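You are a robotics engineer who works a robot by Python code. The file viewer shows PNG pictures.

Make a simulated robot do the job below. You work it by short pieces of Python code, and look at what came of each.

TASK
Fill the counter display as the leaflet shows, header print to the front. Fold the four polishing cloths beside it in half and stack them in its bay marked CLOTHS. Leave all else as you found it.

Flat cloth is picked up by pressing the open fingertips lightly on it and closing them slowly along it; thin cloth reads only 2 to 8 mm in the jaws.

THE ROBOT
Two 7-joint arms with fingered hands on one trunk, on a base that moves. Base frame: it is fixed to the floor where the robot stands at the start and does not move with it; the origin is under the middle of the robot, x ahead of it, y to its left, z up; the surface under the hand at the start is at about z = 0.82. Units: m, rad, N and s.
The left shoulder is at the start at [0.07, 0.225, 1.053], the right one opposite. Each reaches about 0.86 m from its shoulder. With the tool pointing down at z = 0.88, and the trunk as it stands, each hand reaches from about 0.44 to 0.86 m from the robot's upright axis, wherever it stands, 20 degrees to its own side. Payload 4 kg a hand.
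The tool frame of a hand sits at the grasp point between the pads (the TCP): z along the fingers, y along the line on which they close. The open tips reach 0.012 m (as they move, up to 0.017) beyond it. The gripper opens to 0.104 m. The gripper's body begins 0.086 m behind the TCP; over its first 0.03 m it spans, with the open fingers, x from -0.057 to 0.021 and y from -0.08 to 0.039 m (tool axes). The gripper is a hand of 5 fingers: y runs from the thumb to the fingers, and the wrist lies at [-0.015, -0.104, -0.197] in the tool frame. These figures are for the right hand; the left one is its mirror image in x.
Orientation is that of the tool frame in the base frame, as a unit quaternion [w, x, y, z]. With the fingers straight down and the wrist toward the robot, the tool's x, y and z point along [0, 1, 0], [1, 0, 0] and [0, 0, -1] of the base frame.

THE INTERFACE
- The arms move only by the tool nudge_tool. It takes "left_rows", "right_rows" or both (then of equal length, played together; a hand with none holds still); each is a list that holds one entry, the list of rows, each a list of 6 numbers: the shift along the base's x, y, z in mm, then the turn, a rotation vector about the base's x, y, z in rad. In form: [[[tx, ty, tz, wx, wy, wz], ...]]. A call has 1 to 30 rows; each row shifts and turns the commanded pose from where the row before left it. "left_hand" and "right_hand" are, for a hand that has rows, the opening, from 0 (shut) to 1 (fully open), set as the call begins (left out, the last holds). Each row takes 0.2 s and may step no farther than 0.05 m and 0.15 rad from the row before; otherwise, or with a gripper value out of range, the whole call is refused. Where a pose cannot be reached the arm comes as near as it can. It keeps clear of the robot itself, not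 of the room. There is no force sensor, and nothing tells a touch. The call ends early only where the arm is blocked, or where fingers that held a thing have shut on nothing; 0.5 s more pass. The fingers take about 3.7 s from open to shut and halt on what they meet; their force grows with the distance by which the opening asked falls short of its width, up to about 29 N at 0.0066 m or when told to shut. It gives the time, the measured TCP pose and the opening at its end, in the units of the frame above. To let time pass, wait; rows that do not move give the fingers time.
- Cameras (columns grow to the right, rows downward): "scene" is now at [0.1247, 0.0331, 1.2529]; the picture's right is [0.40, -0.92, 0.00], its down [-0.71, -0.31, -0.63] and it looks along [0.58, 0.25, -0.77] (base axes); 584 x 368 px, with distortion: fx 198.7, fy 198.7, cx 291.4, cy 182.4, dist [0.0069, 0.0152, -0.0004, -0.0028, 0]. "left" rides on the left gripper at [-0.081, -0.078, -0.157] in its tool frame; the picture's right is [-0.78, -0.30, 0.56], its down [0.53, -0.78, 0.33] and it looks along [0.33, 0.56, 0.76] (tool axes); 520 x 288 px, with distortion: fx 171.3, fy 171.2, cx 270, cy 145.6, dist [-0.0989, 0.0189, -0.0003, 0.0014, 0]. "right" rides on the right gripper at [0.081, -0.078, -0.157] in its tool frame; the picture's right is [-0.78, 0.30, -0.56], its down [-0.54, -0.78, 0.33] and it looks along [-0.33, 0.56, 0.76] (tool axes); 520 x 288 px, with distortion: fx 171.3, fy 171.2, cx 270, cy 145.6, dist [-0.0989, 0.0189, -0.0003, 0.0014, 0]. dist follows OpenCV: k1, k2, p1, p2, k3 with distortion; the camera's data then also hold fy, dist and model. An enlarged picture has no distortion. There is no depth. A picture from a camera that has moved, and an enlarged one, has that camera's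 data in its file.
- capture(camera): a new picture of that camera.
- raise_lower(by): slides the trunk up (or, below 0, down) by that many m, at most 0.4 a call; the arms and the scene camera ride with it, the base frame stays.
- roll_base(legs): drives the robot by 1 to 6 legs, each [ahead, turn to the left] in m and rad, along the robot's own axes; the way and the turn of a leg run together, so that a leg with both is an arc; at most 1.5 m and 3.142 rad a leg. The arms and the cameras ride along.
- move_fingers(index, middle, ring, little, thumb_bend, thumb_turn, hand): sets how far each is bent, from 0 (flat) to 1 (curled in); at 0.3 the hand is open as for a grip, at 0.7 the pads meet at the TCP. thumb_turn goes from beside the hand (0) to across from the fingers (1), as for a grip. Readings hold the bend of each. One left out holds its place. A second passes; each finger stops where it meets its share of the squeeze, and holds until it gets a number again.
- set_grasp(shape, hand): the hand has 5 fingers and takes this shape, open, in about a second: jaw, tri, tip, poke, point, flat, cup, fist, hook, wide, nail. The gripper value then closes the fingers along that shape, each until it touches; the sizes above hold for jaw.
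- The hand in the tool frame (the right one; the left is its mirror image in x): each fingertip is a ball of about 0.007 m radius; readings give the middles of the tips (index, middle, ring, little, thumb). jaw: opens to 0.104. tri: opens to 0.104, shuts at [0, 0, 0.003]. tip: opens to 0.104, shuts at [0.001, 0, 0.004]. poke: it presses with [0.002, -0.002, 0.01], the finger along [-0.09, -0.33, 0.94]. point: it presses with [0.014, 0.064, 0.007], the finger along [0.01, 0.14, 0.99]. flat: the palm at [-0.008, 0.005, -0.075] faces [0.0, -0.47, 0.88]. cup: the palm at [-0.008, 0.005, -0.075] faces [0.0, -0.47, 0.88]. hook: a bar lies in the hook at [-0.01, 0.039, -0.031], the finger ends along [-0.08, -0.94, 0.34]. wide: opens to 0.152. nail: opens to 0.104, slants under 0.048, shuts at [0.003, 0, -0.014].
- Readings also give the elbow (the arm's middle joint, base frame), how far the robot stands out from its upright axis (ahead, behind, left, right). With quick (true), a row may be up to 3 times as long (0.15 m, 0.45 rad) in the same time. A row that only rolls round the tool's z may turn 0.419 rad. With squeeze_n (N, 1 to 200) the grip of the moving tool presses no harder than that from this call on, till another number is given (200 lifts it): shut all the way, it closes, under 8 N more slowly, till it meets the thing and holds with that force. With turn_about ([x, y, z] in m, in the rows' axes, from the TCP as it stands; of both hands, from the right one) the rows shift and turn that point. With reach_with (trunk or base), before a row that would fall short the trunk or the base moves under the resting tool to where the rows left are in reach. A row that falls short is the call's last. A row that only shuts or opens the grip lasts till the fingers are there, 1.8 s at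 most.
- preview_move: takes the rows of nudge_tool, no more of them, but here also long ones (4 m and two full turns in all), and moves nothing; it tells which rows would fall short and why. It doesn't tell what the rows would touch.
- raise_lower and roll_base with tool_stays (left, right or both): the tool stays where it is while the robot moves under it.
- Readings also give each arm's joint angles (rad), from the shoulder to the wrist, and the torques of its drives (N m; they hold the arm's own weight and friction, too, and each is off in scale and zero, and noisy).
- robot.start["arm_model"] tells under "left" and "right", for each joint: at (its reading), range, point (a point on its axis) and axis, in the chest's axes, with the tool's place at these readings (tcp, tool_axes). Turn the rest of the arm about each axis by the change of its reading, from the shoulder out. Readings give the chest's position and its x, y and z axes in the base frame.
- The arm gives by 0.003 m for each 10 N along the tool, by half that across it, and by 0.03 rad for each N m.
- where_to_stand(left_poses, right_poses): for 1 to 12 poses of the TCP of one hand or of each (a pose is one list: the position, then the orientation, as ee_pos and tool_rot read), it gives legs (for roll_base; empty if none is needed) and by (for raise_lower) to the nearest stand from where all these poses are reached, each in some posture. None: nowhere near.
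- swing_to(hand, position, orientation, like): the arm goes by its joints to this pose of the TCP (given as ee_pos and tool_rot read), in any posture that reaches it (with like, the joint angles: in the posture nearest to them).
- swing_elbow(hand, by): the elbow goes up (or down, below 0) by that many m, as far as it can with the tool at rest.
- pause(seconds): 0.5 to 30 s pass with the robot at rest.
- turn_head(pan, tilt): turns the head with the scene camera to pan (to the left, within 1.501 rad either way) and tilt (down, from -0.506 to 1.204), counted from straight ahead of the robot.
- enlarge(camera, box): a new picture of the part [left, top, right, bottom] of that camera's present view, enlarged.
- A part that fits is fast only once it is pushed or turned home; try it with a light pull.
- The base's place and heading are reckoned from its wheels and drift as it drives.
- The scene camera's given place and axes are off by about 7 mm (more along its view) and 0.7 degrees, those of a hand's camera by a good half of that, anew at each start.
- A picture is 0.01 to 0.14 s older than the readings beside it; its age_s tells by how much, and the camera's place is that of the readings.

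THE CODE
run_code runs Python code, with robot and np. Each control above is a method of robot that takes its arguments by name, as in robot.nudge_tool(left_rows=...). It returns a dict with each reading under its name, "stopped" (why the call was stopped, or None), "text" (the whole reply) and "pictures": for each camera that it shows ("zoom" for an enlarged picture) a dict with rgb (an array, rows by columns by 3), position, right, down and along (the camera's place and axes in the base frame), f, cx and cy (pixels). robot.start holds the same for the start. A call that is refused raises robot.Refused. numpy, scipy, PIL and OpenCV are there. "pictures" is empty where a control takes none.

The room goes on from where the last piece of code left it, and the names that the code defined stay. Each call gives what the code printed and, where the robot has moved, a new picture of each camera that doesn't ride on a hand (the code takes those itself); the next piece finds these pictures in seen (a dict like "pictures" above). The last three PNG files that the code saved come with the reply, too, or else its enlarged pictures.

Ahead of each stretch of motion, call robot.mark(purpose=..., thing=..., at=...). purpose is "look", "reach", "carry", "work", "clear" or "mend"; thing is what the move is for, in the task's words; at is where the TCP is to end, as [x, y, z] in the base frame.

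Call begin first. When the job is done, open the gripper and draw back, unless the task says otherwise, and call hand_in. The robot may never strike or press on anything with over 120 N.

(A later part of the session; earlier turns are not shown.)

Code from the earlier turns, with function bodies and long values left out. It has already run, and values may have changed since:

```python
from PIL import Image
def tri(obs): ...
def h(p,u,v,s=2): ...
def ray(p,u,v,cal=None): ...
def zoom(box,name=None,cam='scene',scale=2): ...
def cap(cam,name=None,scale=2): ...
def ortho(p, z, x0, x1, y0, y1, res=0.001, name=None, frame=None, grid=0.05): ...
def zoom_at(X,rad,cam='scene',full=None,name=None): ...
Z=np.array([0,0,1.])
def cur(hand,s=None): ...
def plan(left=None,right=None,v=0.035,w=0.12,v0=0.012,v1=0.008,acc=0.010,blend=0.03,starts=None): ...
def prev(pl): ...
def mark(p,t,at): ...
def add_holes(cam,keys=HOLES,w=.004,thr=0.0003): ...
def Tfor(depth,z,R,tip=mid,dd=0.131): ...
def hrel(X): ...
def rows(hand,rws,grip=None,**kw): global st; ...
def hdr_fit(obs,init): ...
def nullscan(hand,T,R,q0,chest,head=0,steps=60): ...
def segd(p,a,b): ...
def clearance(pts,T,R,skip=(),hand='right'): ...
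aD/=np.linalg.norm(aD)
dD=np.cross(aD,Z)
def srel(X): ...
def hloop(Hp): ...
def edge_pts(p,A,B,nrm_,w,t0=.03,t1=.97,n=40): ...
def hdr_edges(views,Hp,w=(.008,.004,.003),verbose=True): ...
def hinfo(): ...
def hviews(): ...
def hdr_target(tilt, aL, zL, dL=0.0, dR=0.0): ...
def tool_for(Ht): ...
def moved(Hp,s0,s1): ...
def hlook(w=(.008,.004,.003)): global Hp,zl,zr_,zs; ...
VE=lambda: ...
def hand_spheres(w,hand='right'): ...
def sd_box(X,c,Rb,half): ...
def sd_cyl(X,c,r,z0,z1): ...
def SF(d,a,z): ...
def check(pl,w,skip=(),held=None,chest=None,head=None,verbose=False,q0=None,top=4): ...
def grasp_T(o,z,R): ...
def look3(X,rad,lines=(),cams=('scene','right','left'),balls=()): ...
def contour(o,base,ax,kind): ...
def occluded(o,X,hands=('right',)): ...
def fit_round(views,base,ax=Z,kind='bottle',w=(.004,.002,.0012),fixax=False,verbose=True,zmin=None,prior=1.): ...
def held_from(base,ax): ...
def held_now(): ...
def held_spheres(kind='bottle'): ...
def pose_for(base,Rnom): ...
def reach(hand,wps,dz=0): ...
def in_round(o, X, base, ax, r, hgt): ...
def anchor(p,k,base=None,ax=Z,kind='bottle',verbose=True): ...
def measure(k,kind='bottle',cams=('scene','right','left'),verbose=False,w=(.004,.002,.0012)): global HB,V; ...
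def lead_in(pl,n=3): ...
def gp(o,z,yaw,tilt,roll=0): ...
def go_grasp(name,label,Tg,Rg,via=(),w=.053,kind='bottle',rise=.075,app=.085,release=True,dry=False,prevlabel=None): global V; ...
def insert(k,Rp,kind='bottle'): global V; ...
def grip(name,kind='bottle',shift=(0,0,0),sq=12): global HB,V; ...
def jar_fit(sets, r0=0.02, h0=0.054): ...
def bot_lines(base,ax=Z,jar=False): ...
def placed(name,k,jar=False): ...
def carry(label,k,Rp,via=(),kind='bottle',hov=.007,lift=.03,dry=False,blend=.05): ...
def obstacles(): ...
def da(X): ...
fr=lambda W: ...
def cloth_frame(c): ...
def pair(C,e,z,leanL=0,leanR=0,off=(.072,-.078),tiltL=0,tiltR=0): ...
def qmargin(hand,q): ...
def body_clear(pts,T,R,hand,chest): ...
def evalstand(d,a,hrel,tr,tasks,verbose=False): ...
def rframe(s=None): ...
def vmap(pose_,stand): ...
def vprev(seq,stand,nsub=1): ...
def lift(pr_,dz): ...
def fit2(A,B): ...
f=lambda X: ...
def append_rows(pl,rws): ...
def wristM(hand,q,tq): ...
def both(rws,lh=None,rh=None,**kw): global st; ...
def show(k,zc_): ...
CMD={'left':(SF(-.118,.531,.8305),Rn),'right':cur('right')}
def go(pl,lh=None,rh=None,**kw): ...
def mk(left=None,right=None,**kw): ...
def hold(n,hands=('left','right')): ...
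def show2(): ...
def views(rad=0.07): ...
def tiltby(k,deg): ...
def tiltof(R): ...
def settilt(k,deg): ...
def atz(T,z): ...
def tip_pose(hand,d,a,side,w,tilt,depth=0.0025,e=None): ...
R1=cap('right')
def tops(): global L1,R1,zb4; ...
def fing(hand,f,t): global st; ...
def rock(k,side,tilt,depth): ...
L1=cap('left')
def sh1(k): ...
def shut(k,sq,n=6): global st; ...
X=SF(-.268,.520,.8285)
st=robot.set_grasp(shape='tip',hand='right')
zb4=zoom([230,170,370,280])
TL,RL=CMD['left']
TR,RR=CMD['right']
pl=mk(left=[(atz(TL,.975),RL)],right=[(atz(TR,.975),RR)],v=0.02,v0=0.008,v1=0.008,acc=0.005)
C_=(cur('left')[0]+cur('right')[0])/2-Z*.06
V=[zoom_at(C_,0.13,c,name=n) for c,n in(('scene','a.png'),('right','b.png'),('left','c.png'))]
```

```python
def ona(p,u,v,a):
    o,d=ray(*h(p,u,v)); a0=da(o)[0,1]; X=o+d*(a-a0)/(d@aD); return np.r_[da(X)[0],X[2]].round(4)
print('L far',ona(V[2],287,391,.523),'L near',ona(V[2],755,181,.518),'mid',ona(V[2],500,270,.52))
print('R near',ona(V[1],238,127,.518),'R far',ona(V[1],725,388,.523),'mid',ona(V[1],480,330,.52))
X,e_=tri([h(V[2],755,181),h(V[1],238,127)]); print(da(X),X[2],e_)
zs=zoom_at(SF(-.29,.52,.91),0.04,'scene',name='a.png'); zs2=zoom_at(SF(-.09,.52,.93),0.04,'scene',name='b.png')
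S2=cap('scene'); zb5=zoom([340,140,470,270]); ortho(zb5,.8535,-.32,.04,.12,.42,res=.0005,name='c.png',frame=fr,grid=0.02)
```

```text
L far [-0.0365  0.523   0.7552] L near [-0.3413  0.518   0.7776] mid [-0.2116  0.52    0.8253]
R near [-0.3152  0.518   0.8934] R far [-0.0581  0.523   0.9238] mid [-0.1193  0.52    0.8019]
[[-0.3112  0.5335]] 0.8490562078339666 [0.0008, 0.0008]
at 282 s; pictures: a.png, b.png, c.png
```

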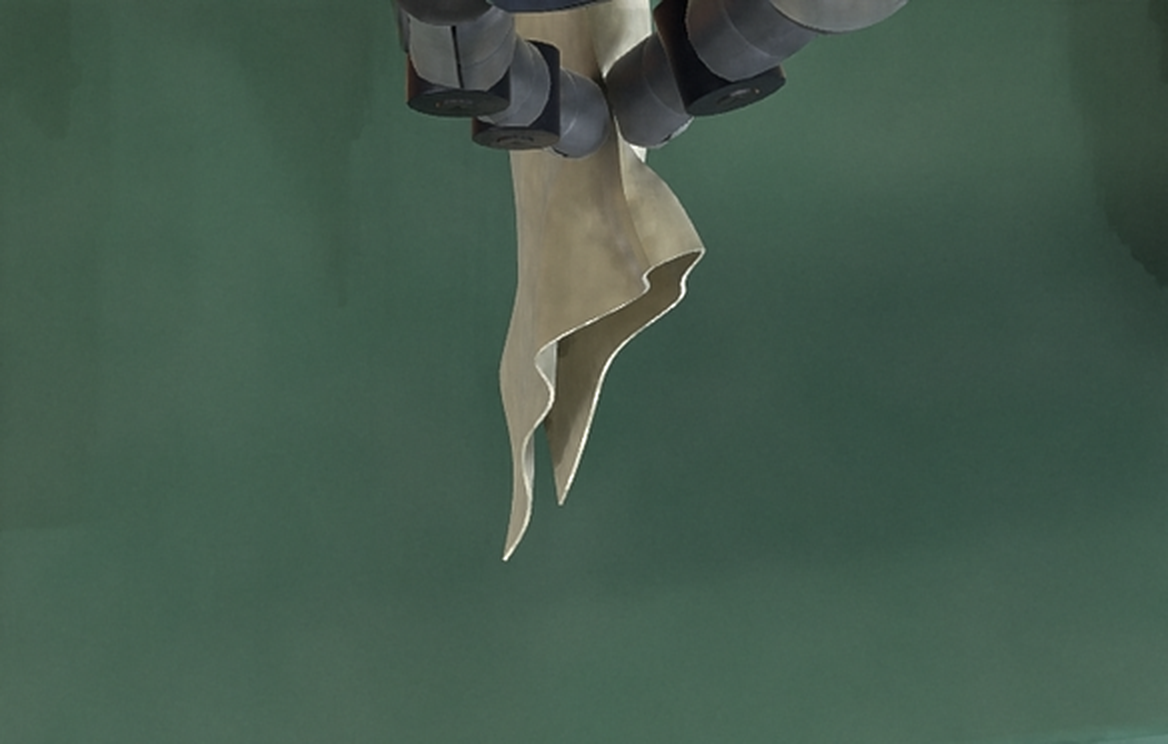

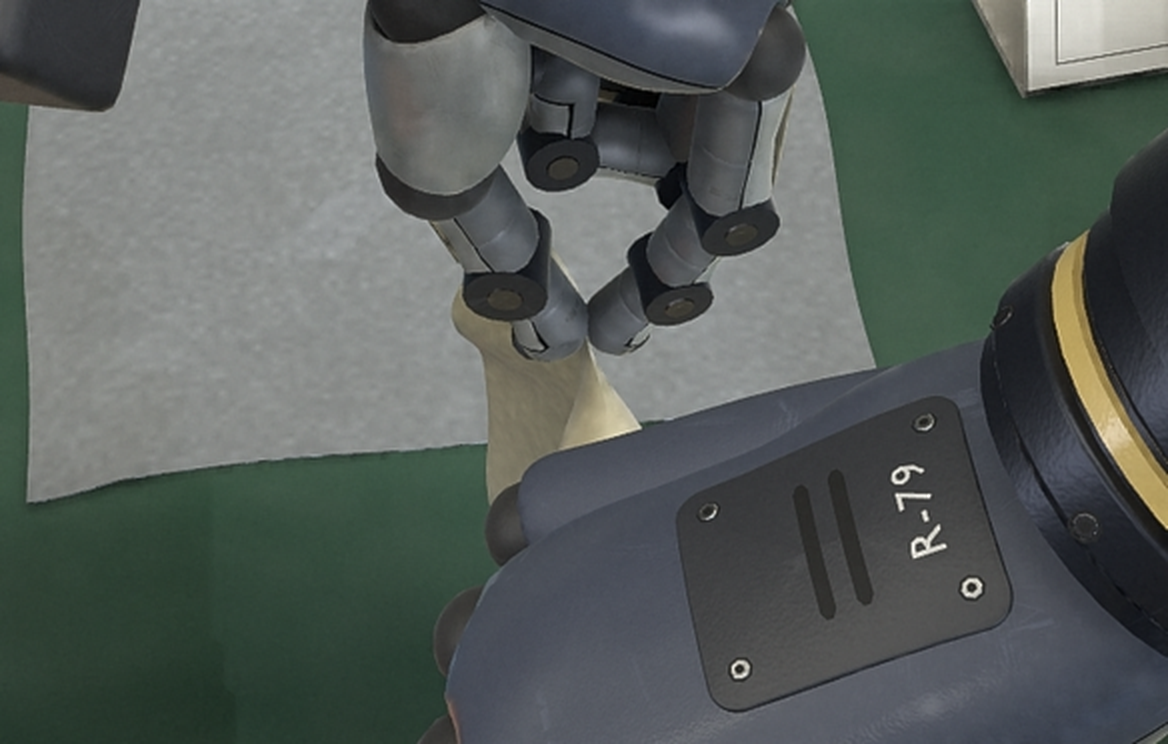

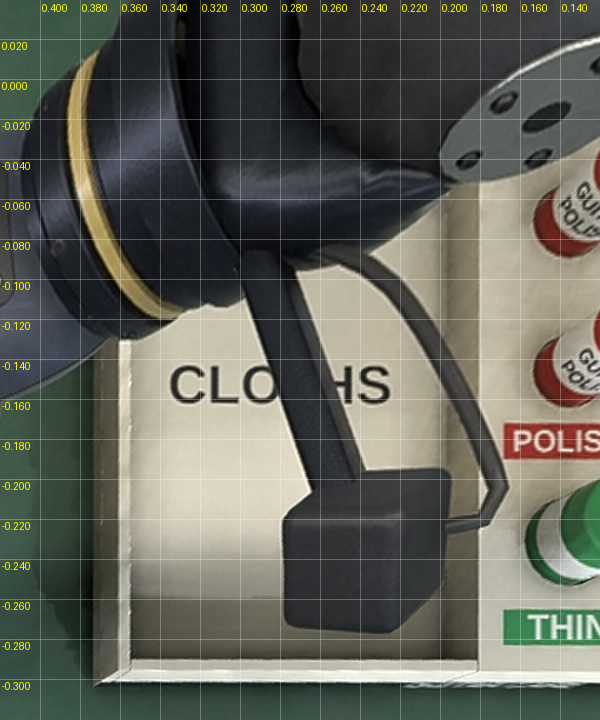

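```python
for a_,b_ in(((505,560),(755,181)),((560,504),(755,181))):
    X,e_=tri([h(zs,*a_),h(V[2],*b_)]); print('L',da(X),X[2],e_)
for a_ in((505,560),(560,504)):
    X,e_=tri([h(zs,*a_),h(V[1],238,127)]); print('R',da(X),X[2],e_)
def bp(a,z,tL,tR,lL=8,lR=0,dc=-.155,half=.078): return pair(SF(dc,a,0),dD,z,leanL=lL,leanR=lR,off=(half,-half),tiltL=tL,tiltR=tR)
def mk2(seq,**kw): return mk(left=[s[0] for s in seq],right=[s[1] for s in seq],**kw)
up=bp(.195,.985,20,0)
plc=mk2([bp(.44,1.0,5,0,4,dc=-.18),bp(.25,1.0,17,0),up],v=0.03,v0=0.008,v1=0.006,acc=0.005,blend=0.05)
qs=check(plc,0.008,top=5); prev(plc)
seq=[bp(.207,.958,19,0),bp(.318,.8465,3,4)]
pld=plan(left=[s[0] for s in seq],right=[s[1] for s in seq],starts={'left':up[0],'right':up[1]},v=0.014,v0=0.008,v1=0.004,acc=0.004,blend=0.01)
qs2=check(pld,0.02,q0=qs,top=8)
```

```text
L [[-0.3101  0.5348]] 0.8532185263332015 [0.0002, 0.0002]
L [[-0.3045  0.5306]] 0.8642107927261297 [0.0068, 0.0068]
R [[-0.3095  0.534 ]] 0.8466586927640939 [0.0009, 0.0009]
R [[-0.3103  0.524 ]] 0.8798522648237096 [0.0037, 0.0037]
left n 15 ik err 0.0002 q end [ 1.15 -0.37 -1.04  1.04  1.13 -0.93 -0.48] elbow [0.68 0.71 1.05]
right n 15 ik err 0.0002 q end [ 1.98  1.68 -1.88  2.07  2.18 -1.44 -1.22] elbow [0.18 0.21 1.15]
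[(0.02, 'l', 'header', 15, 36), (0.053, 'l', 'red1', 15, 0), (0.075, 'l', 'red2', 15, 0), (0.087, 'r', 'red2', 15, 36), (0.091, 'r', 'green', 15, 48)]
arm-arm [0.057 4.   ]
every row is in reach
left fingertips at the last pose, as now bent (base frame): [[0.653, 0.243, 0.985], [0.665, 0.273, 1.039], [0.682, 0.272, 1.047], [0.694, 0.271, 1.053], [0.658, 0.254, 0.981]]
right fingertips at the last pose, as now bent (base frame): [[0.509, 0.308, 0.982], [0.516, 0.297, 1.043], [0.531, 0.291, 1.05], [0.542, 0.286, 1.054], [0.506, 0.295, 0.982]]
left n 15 ik err 0.0002 q end [ 1.   -0.1  -1.21  1.3   1.01 -1.06 -0.39] elbow [0.71 0.79 0.99]
right n 15 ik err 0.0002 q end [ 1.7   1.4  -2.17  2.2   2.01 -0.75 -1.18] elbow [0.27 0.19 1.16]
[(-0.001, 'r', 'wallL', 15, 16), (0.003, 'l', 'wallL', 15, 51), (0.015, 'l', 'rail', 15, 36), (0.019, 'l', 'header', 1, 36), (0.037, 'r', 'wallF', 15, 3), (0.042, 'l', 'red1', 2, 12), (0.063, 'r', 'green', 4, 48), (0.067, 'l', 'red2', 2, 0)]
arm-arm [ 0.053 15.   ]
at 282 s; pictures: scene
```

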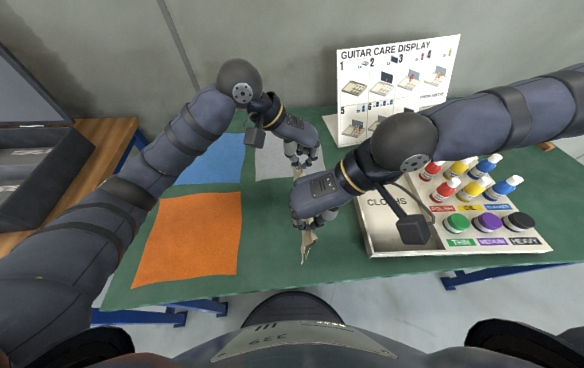

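```python
mark('carry','cream polishing cloth',up[1][0])
go(plc); sh1('left'); sh1('right')
C_=(cur('left')[0]+cur('right')[0])/2-Z*.07
V=[zoom_at(C_,0.14,c,name=n) for c,n in(('scene','a.png'),('right','b.png'),('left','c.png'))]
```

```text
left rows 15 err mm [ 1.  -0.4 -1.9] deg [ 0.2  -0.22  0.16]
right rows 15 err mm [-0.5 -1.6 -1.3] deg [ 0.04  0.23 -0.01]
285.1 left w 0.0067 dz -1.9 z [0.9846 0.9801] a [0.1853 0.1972] M [-1.5   0.41 -0.41] bend 0.69 0.7
285.1 right w 0.0065 dz -1.3 z [0.982  0.9819] a [0.1983 0.1859] M [-0.73 -0.24 -0.12] bend 0.71 0.68
at 287 s; pictures: scene, a.png, b.png, c.png
```

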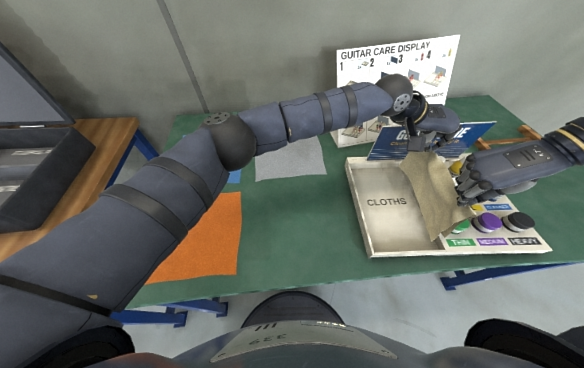

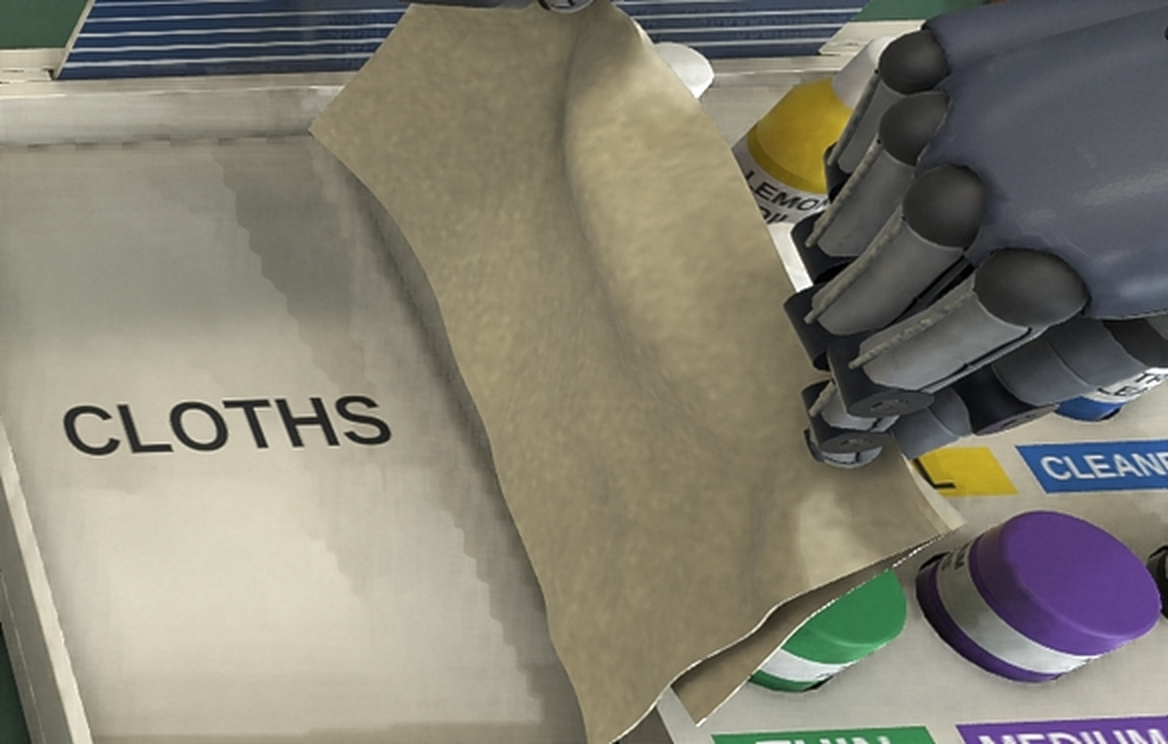

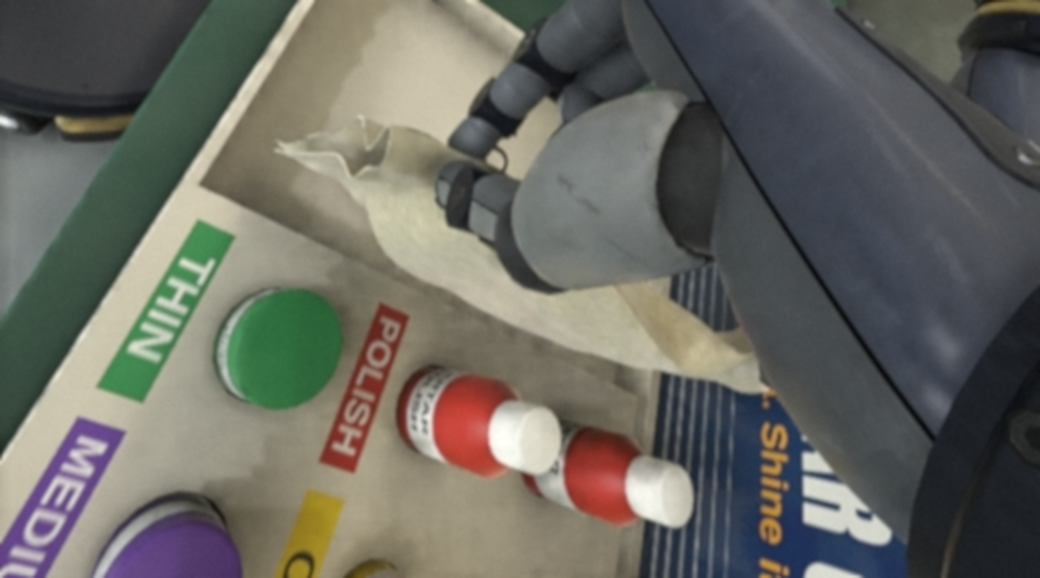

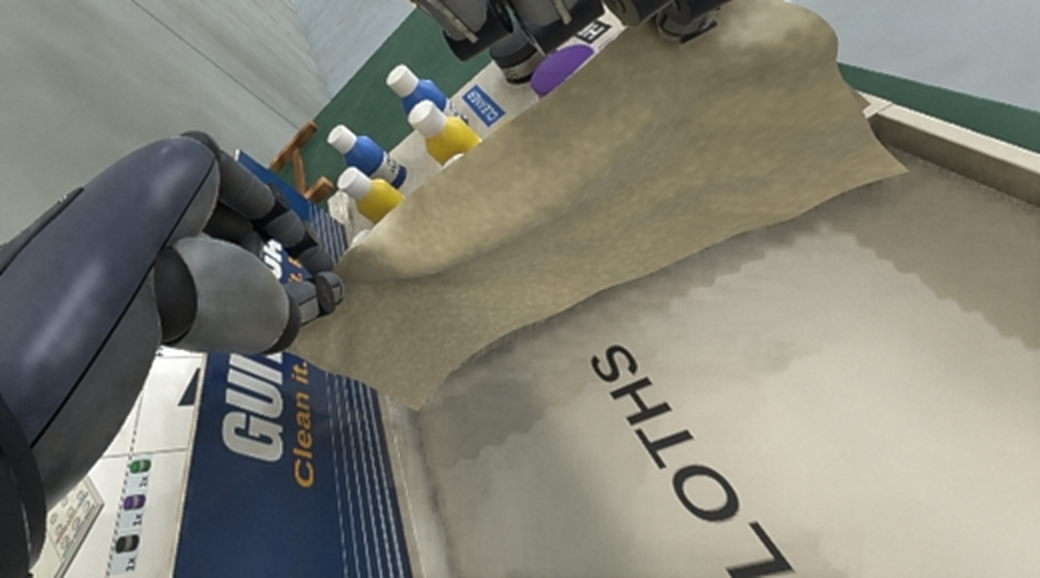

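```python
def T3(*o):
    X,e_=tri([h(*a) for a in o]); return np.r_[da(X)[0],X[2]].round(4),e_
print('right flap near',T3((V[0],698,724),(V[2],868,105)),T3((V[0],698,724),(V[1],277,146)))
print('left flap near',T3((V[2],907,172),(V[1],277,146)),T3((V[2],907,172),(V[0],589,748)))
print('left flap far',T3((V[0],310,130),(V[2],417,410)))
print('fold near',T3((V[0],963,525),(V[1],362,120)))
zs=zoom_at(SF(-.05,.2,.92),0.06,'scene',name='a.png'); zr=zoom_at(SF(-.05,.2,.9),0.06,'right',name='b.png')
```

```text
right flap near (array([-0.2739,  0.1999,  0.8921]), [0.0013, 0.0013]) (array([-0.2741,  0.1991,  0.8892]), [0.0012, 0.0012])
left flap near (array([-0.2725,  0.2093,  0.8592]), [0.0015, 0.0015]) (array([-0.2707,  0.2139,  0.8649]), [0.0011, 0.0011])
left flap far (array([-0.027 ,  0.2041,  0.8528]), [0.0022, 0.0022])
fold near (array([-0.265 ,  0.188 ,  0.9833]), [0.0057, 0.0057])
at 289 s; pictures: a.png, b.png
```

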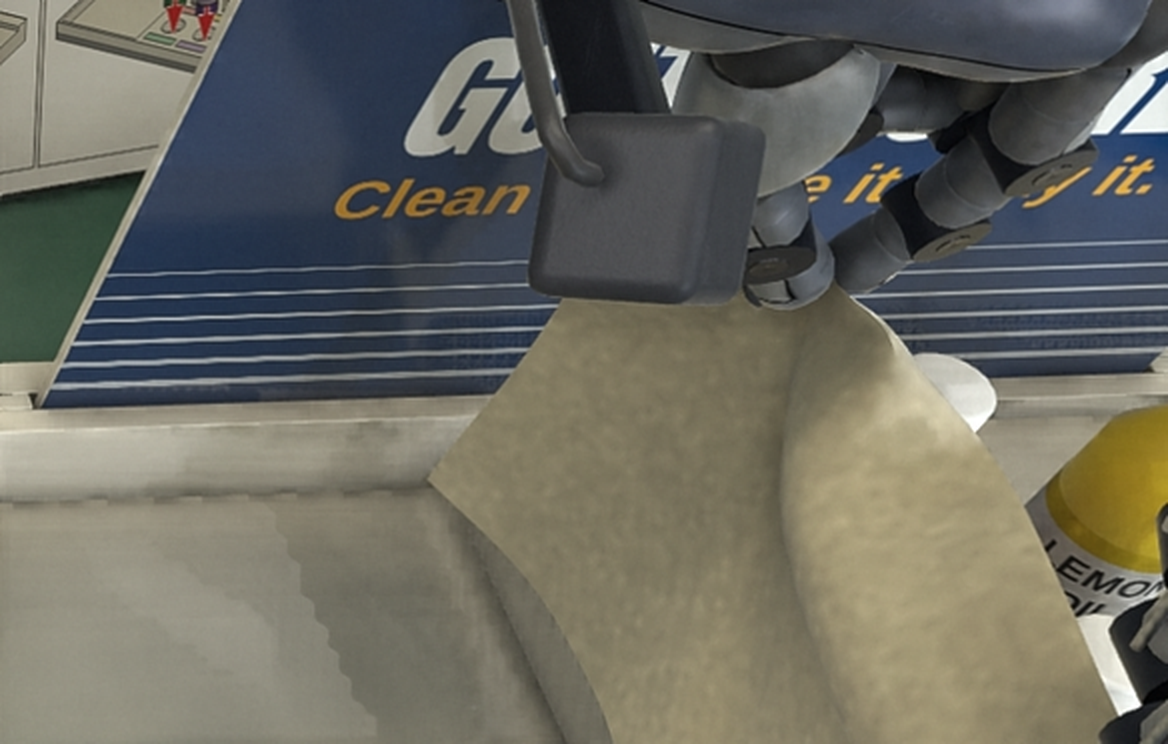

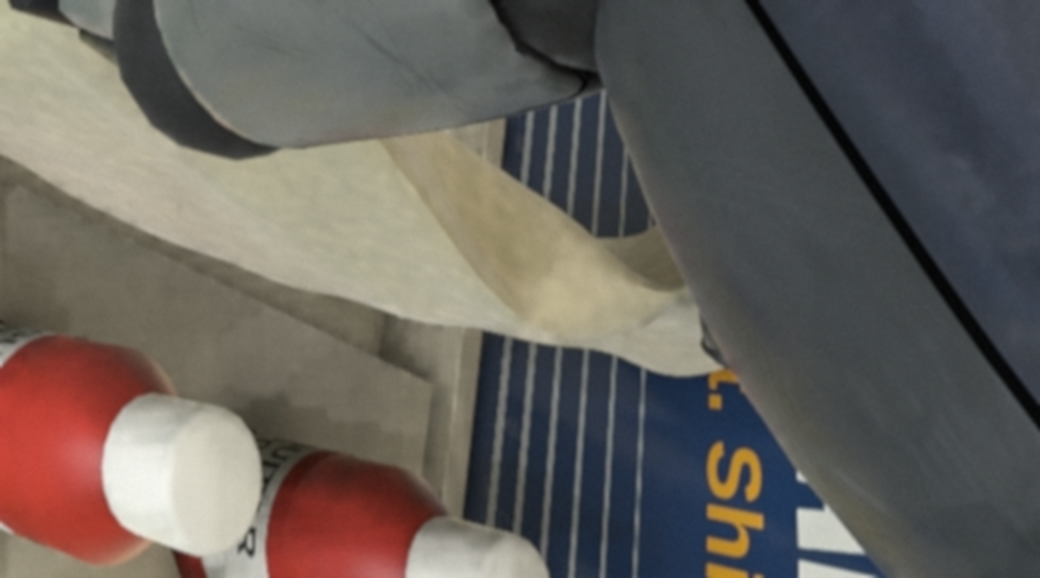

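```python
seq=[bp(.191,.966,20,0,dc=-.156),bp(.213,.944,18,0,dc=-.156),bp(.322,.853,3,4,dc=-.156)]
pld=mk2(seq,v=0.013,v0=0.007,v1=0.004,acc=0.004,blend=0.008)
check(pld,0.018,top=4)
mark('carry','cream polishing cloth',seq[-1][1][0])
go(pld); sh1('left'); sh1('right')
def bayviews():
    global zb5
    C_=SF(-.15,.265,.84)
    V=[zoom_at(C_,0.125,c,name=n) for c,n in(('scene','a.png'),('right','b.png'),('left','c.png'))]
    return V
V=bayviews()
```

```text
left n 16 ik err 0.0002 q end [ 1.34 -0.04 -1.65  1.32  1.36 -0.74 -0.21] elbow [0.76 0.79 1.09]
right n 16 ik err 0.0001 q end [ 1.71  1.39 -2.18  2.22  2.   -0.75 -1.15] elbow [0.27 0.19 1.16]
[(-0.0, 'r', 'wallL', 16, 15), (0.003, 'l', 'wallL', 16, 50), (0.018, 'l', 'rail', 16, 36), (0.02, 'l', 'header', 1, 36)]
arm-arm [ 0.053 16.   ]
left rows 16 err mm [ 0.8 -0.6 -1.4] deg [ 0.35 -0.24 -0.16]
right rows 16 err mm [-0.2 -0.8 -0.9] deg [-0.04  0.09  0.22]
292.1 left w 0.0067 dz -1.4 z [0.8502 0.8493] a [0.312  0.3247] M [-1.24  0.2  -0.34] bend 0.69 0.7
292.1 right w 0.0065 dz -0.9 z [0.8507 0.8498] a [0.3262 0.3139] M [-0.99 -0.32 -0.11] bend 0.71 0.68
at 292 s; pictures: scene, a.png, b.png, c.png
```

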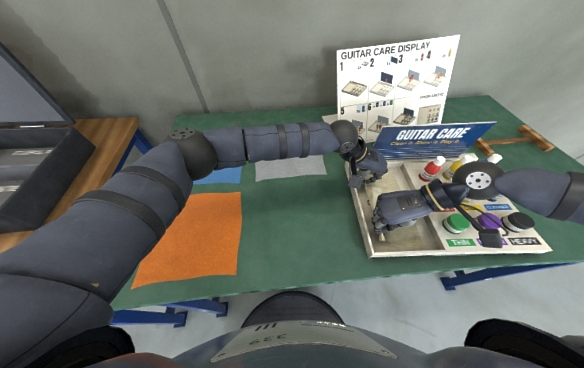

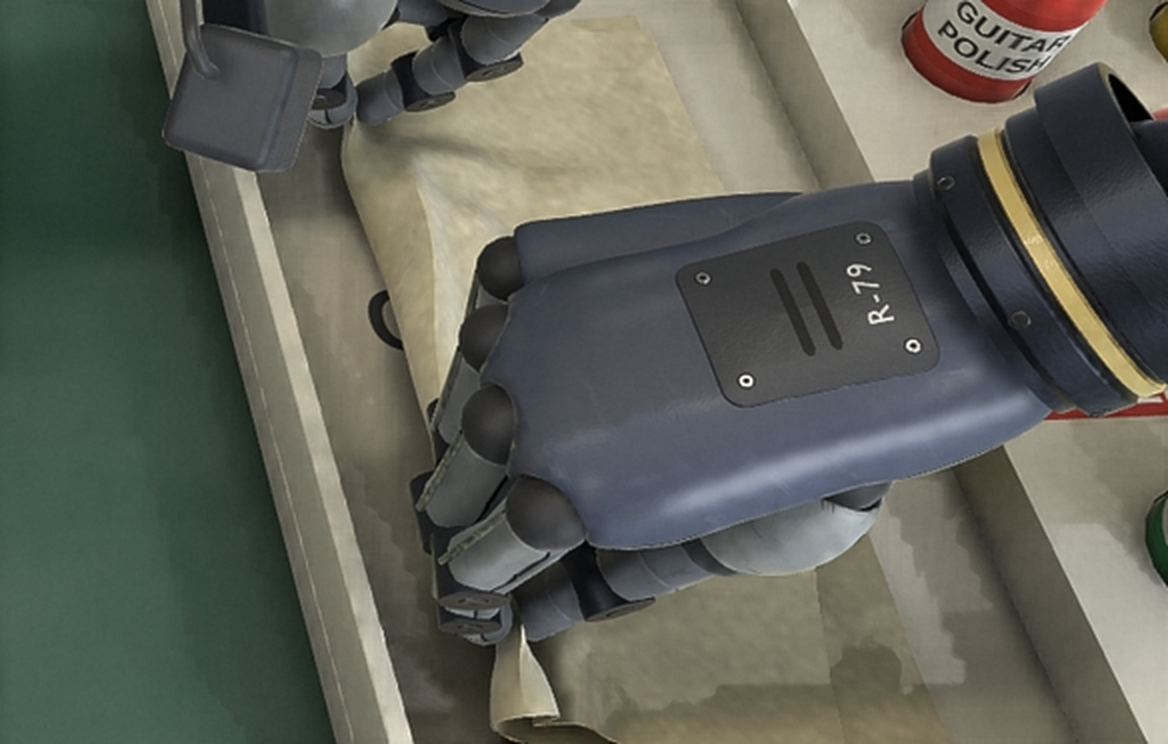

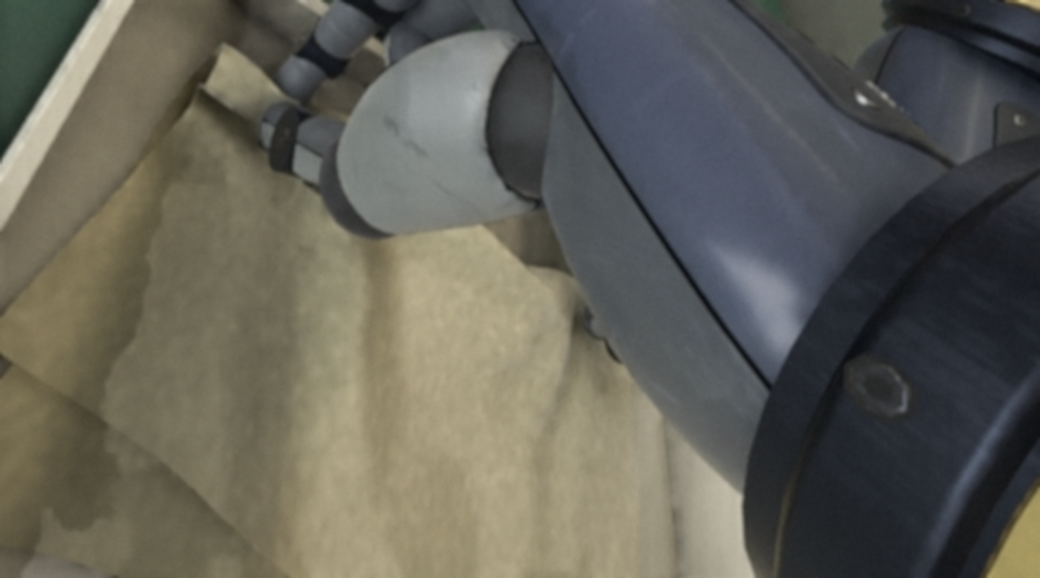

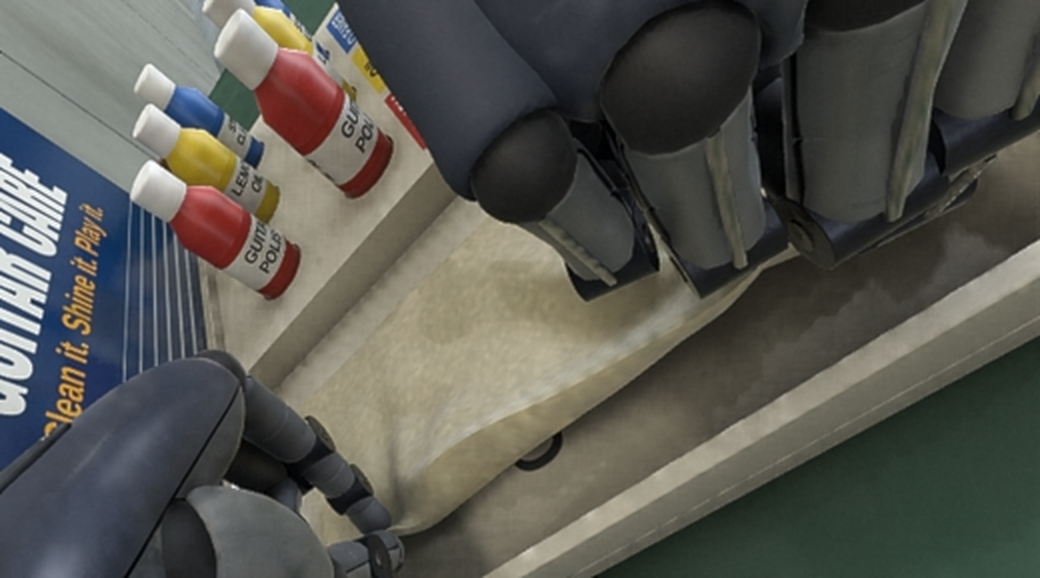

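```python
TL,RL=CMD['left']; TR,RR=CMD['right']
mark('clear','cream polishing cloth',atz(TR,.90))
pl=lead_in(mk(left=[(atz(TL,.90),RL)],right=[(atz(TR,.90),RR)],v=0.016,v0=0.006,v1=0.008,acc=0.006),3)
go(pl,lh=0.2,rh=0.2); sh1('left'); sh1('right')
def baytops(z=.834):
    global zb5,R1,L1
    zb5=zoom([340,150,460,265]); R1=cap('right'); L1=cap('left')
    for p_,n in((zb5,'a.png'),(R1,'b.png'),(L1,'c.png')): ortho(p_,z,-.30,.0,.16,.38,res=.0004,name=n,frame=fr,grid=0.02)
baytops()
```

```text
left rows 7 err mm [ 1.5 -0.7 -0.7] deg [ 0.34 -0.24 -0.05]
right rows 7 err mm [-0.5 -1.3 -1.2] deg [-0.05 -0.02  0.11]
294.6 left w 0.0223 dz -0.7 z [0.8957 0.8952] a [0.3054 0.3407] M [-1.14  0.08 -0.26] bend 0.62 0.62
294.6 right w 0.0223 dz -1.2 z [0.8961 0.8938] a [0.338  0.3018] M [-0.99 -0.21 -0.23] bend 0.61 0.61
at 295 s; pictures: scene, a.png, b.png, c.png
```

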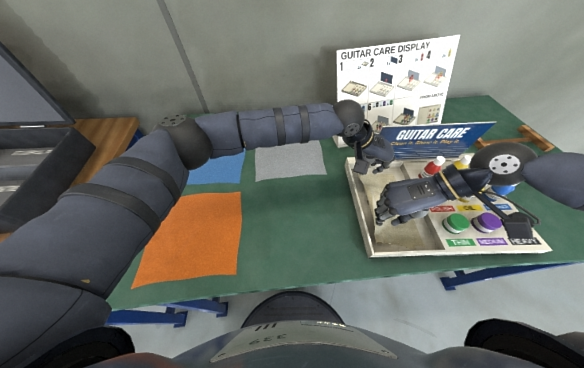

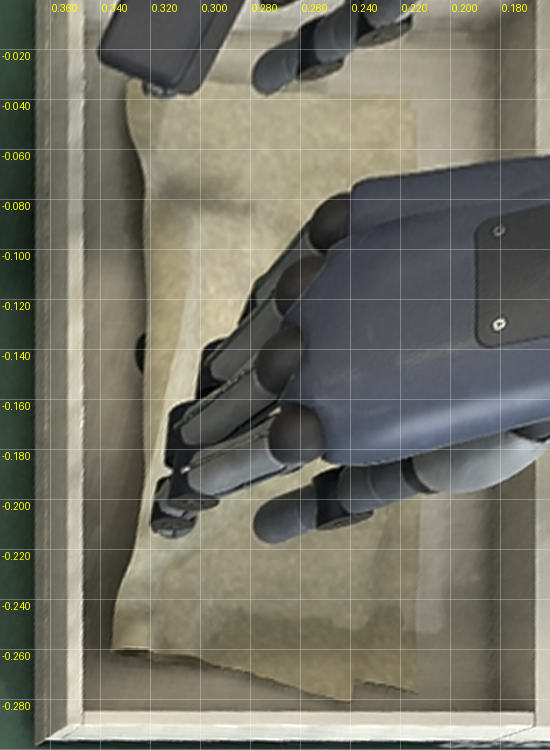

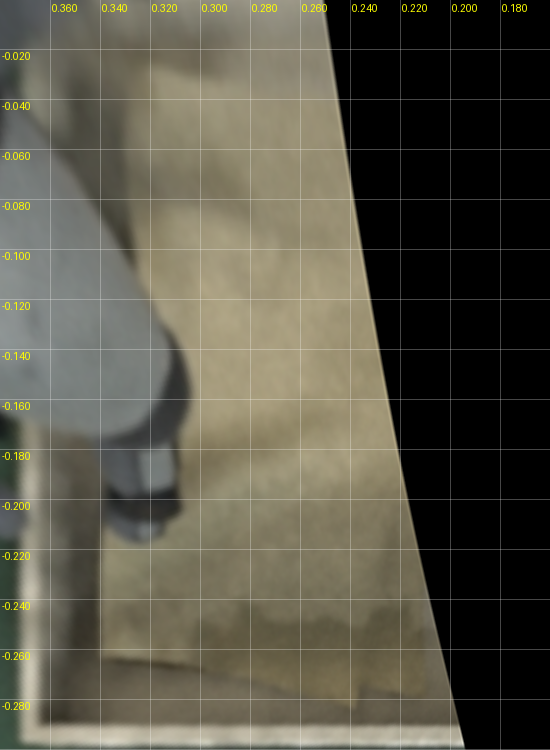

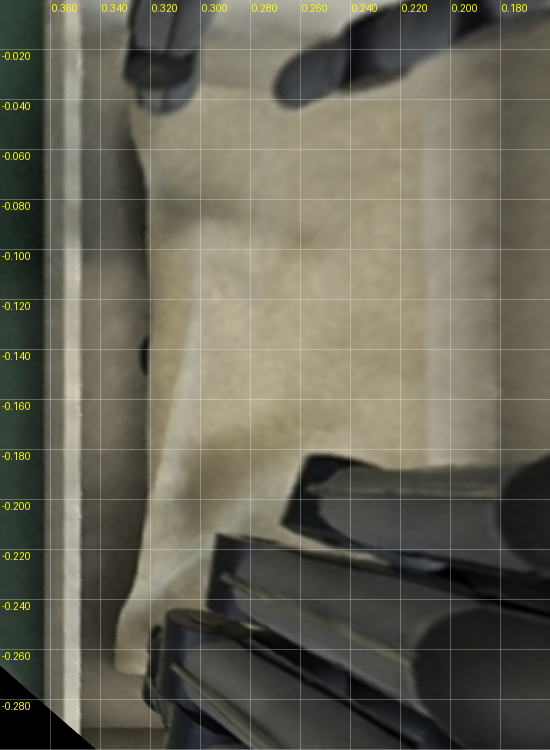

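```python
def enh(p,name,lo=2,hi=98):
    a=p['rgb'].astype(float); l,h_=np.percentile(a,[lo,hi]); a=np.clip((a-l)/(h_-l),0,1)*255
    Image.fromarray(a.astype(np.uint8)).resize((a.shape[1]*2,a.shape[0]*2),Image.LANCZOS).save(name)
z1=zoom_at(SF(-.06,.23,.835),0.02,'scene'); enh(z1,'a.png')
z2=zoom_at(SF(-.11,.225,.835),0.05,'left'); enh(z2,'b.png')
z3=zoom_at(SF(-.24,.25,.835),0.03,'scene'); enh(z3,'c.png')
```

```text
at 295 s; pictures: a.png, b.png, c.png
```

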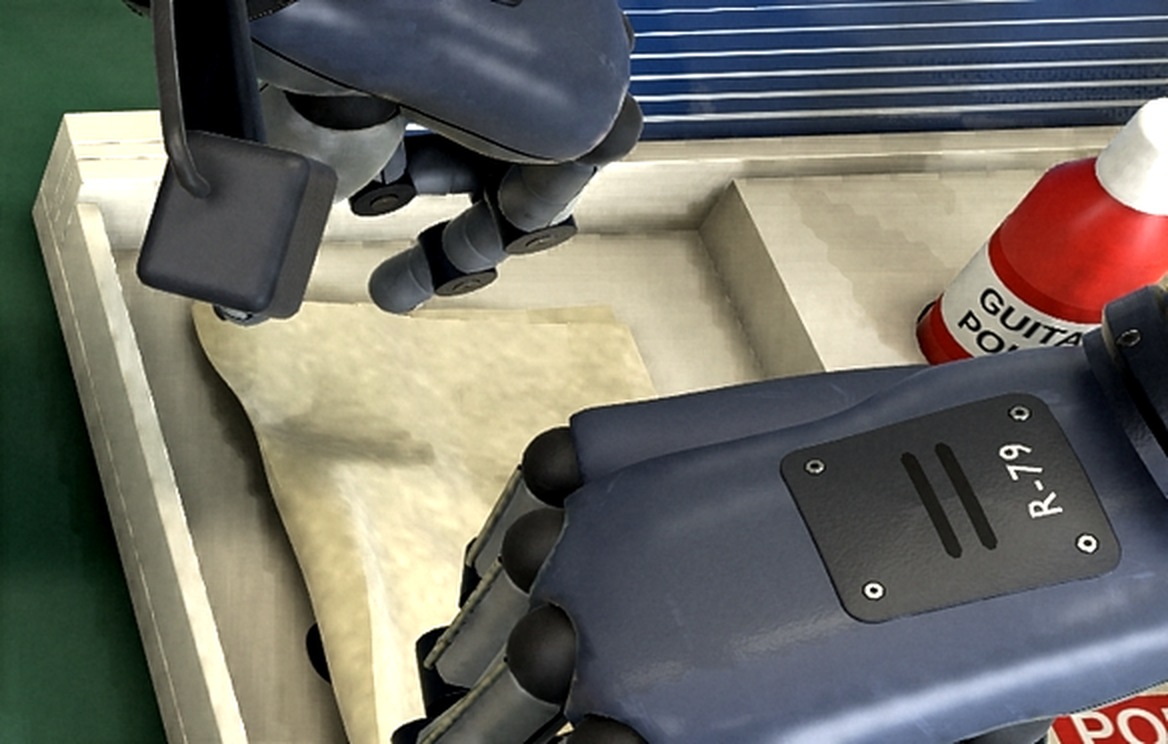

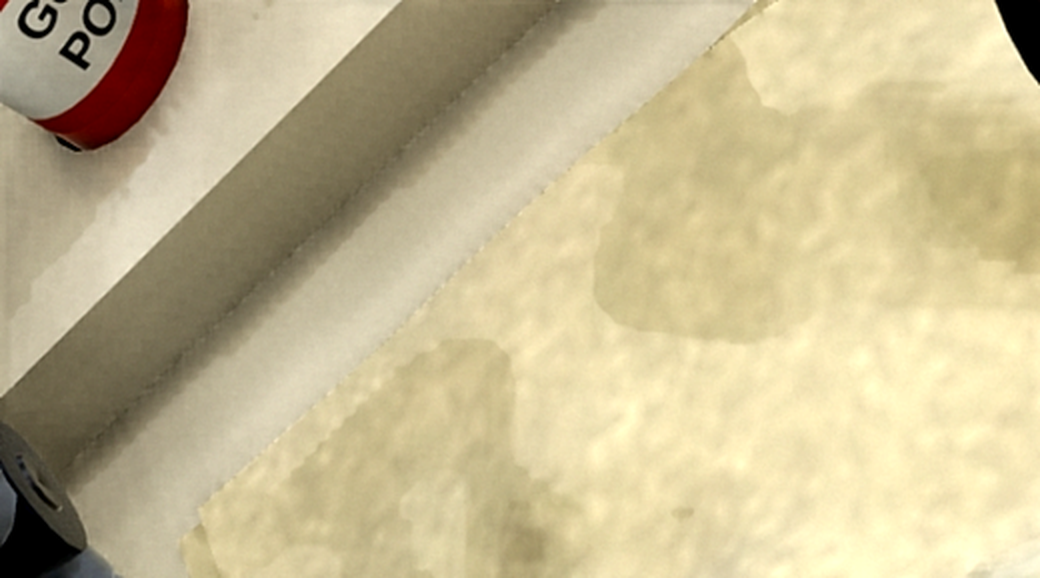

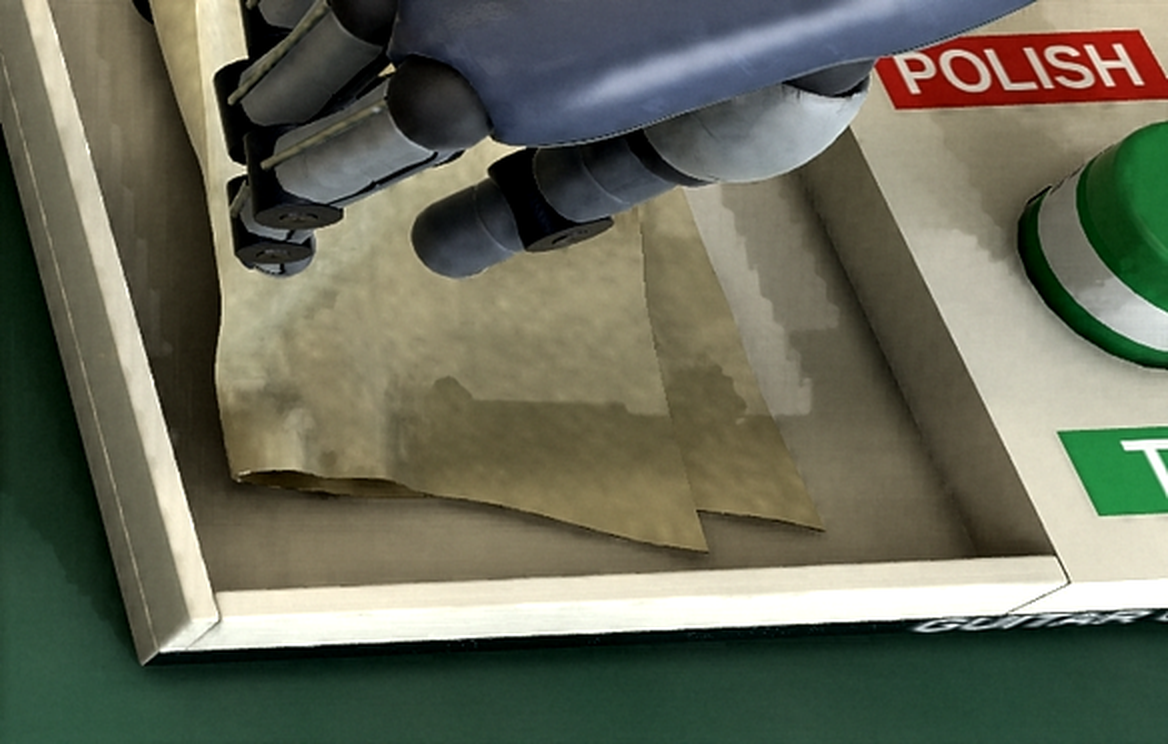

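```python
RR=pair(SF(0,0,0),dD,0,tiltR=9)[1][1]; tt=np.array(st['right_fingertips'][4])
X0=SF(-.250,.270,.8405)-RR@tt
pl=mk(right=[(X0+Z*.02,RR),(X0+Z*.004,RR)],v=0.016,v0=0.008,v1=0.004,acc=0.005,blend=0.012); append_rows(pl,[[0,0,-2,0,0,0]]*2)
check(pl,0.022)
mark('work','cream polishing cloth',X0-aD*.02)
go(pl); sh1('right')
go(mk(right=[(X0-aD*.010,RR)],v=0.004,v0=0.003,v1=0.003)); sh1('right')
z3=zoom_at(SF(-.24,.25,.835),0.03,'scene'); enh(z3,'c.png'); R1=cap('right'); ortho(R1,.834,-.30,-.15,.16,.38,res=.0003,name='b.png',frame=fr,grid=0.02)
```

```text
right n 8 ik err 0.0001 q end [ 1.62  1.54 -2.12  2.15  2.17 -0.83 -1.44] elbow [0.22 0.2  1.15]
[(0.02, 'r', 'wallF', 5, 0), (0.029, 'r', 'wallL', 8, 17), (0.059, 'r', 'green', 8, 72), (0.061, 'r', 'deck', 8, 56)]
right rows 8 err mm [-0.1 -1.3  0.3] deg [ 0.03 -0.25  0.03]
296.3 right w 0.0226 dz 0.3 z [0.8463 0.8418] a [0.3046 0.2698] M [-0.58 -0.32 -0.13] bend 0.61 0.61
right rows 3 err mm [-0.3 -0.5  0.2] deg [-0.08 -0.23  0.03]
297.4 right w 0.0197 dz 0.2 z [0.8461 0.8421] a [0.2953 0.2624] M [-0.24 -0.29 -0.12] bend 0.61 0.63
at 297 s; pictures: scene, c.png, b.png
```

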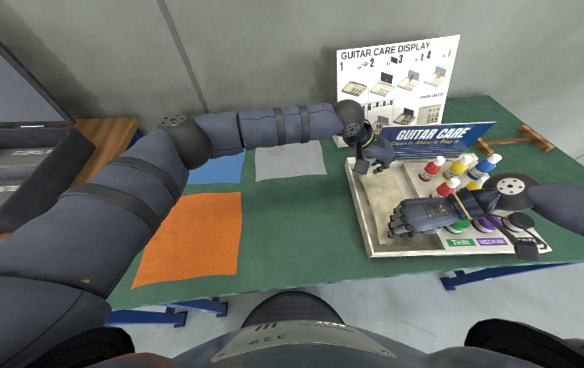

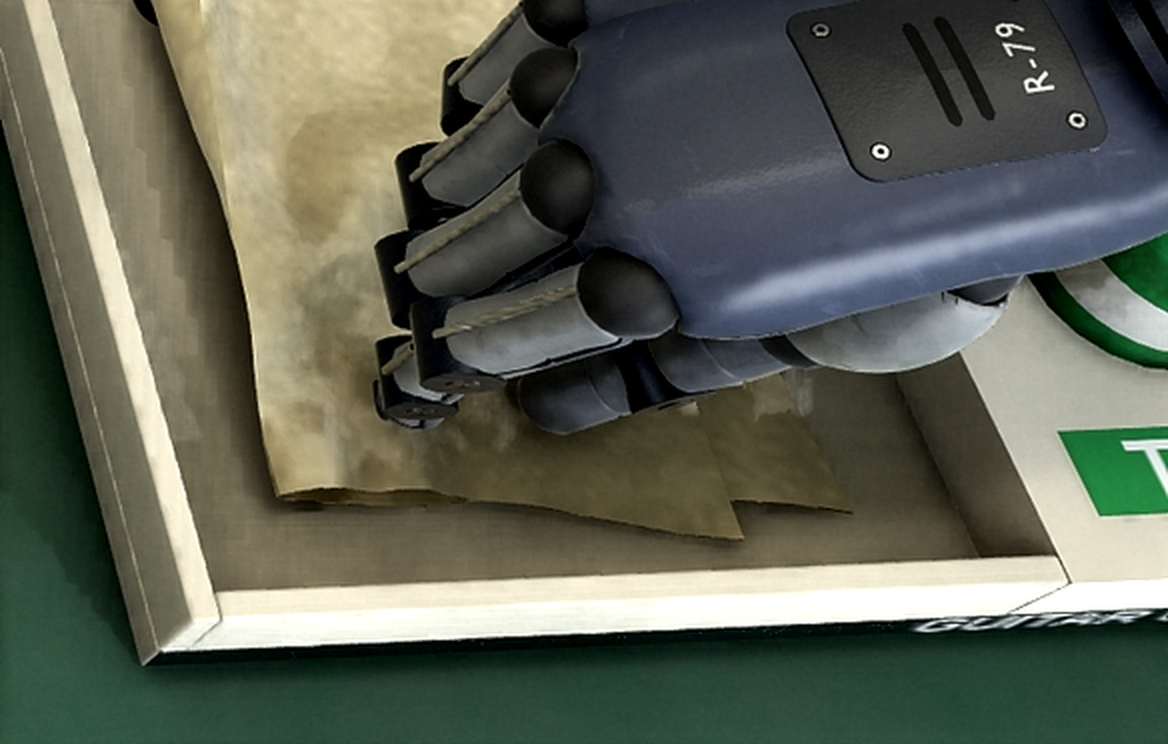

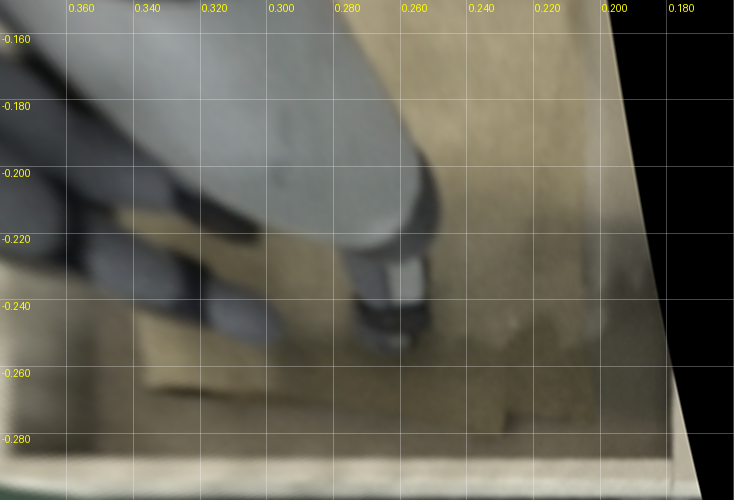

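```python
X1=CMD['right'][0]+Z*.0015
go(mk(right=[(X1,RR),(X1-aD*.010,RR)],v=0.004,v0=0.003,v1=0.003,blend=0.0005)); sh1('right')
z3=zoom_at(SF(-.24,.25,.835),0.03,'scene'); enh(z3,'c.png')
```

```text
right rows 3 err mm [-0.4 -0.5 -0.4] deg [-0.08 -0.23  0.03]
298.5 right w 0.0221 dz -0.4 z [0.847  0.8419] a [0.2853 0.2484] M [-0.42 -0.22 -0.09] bend 0.61 0.61
at 298 s; pictures: scene, c.png
```

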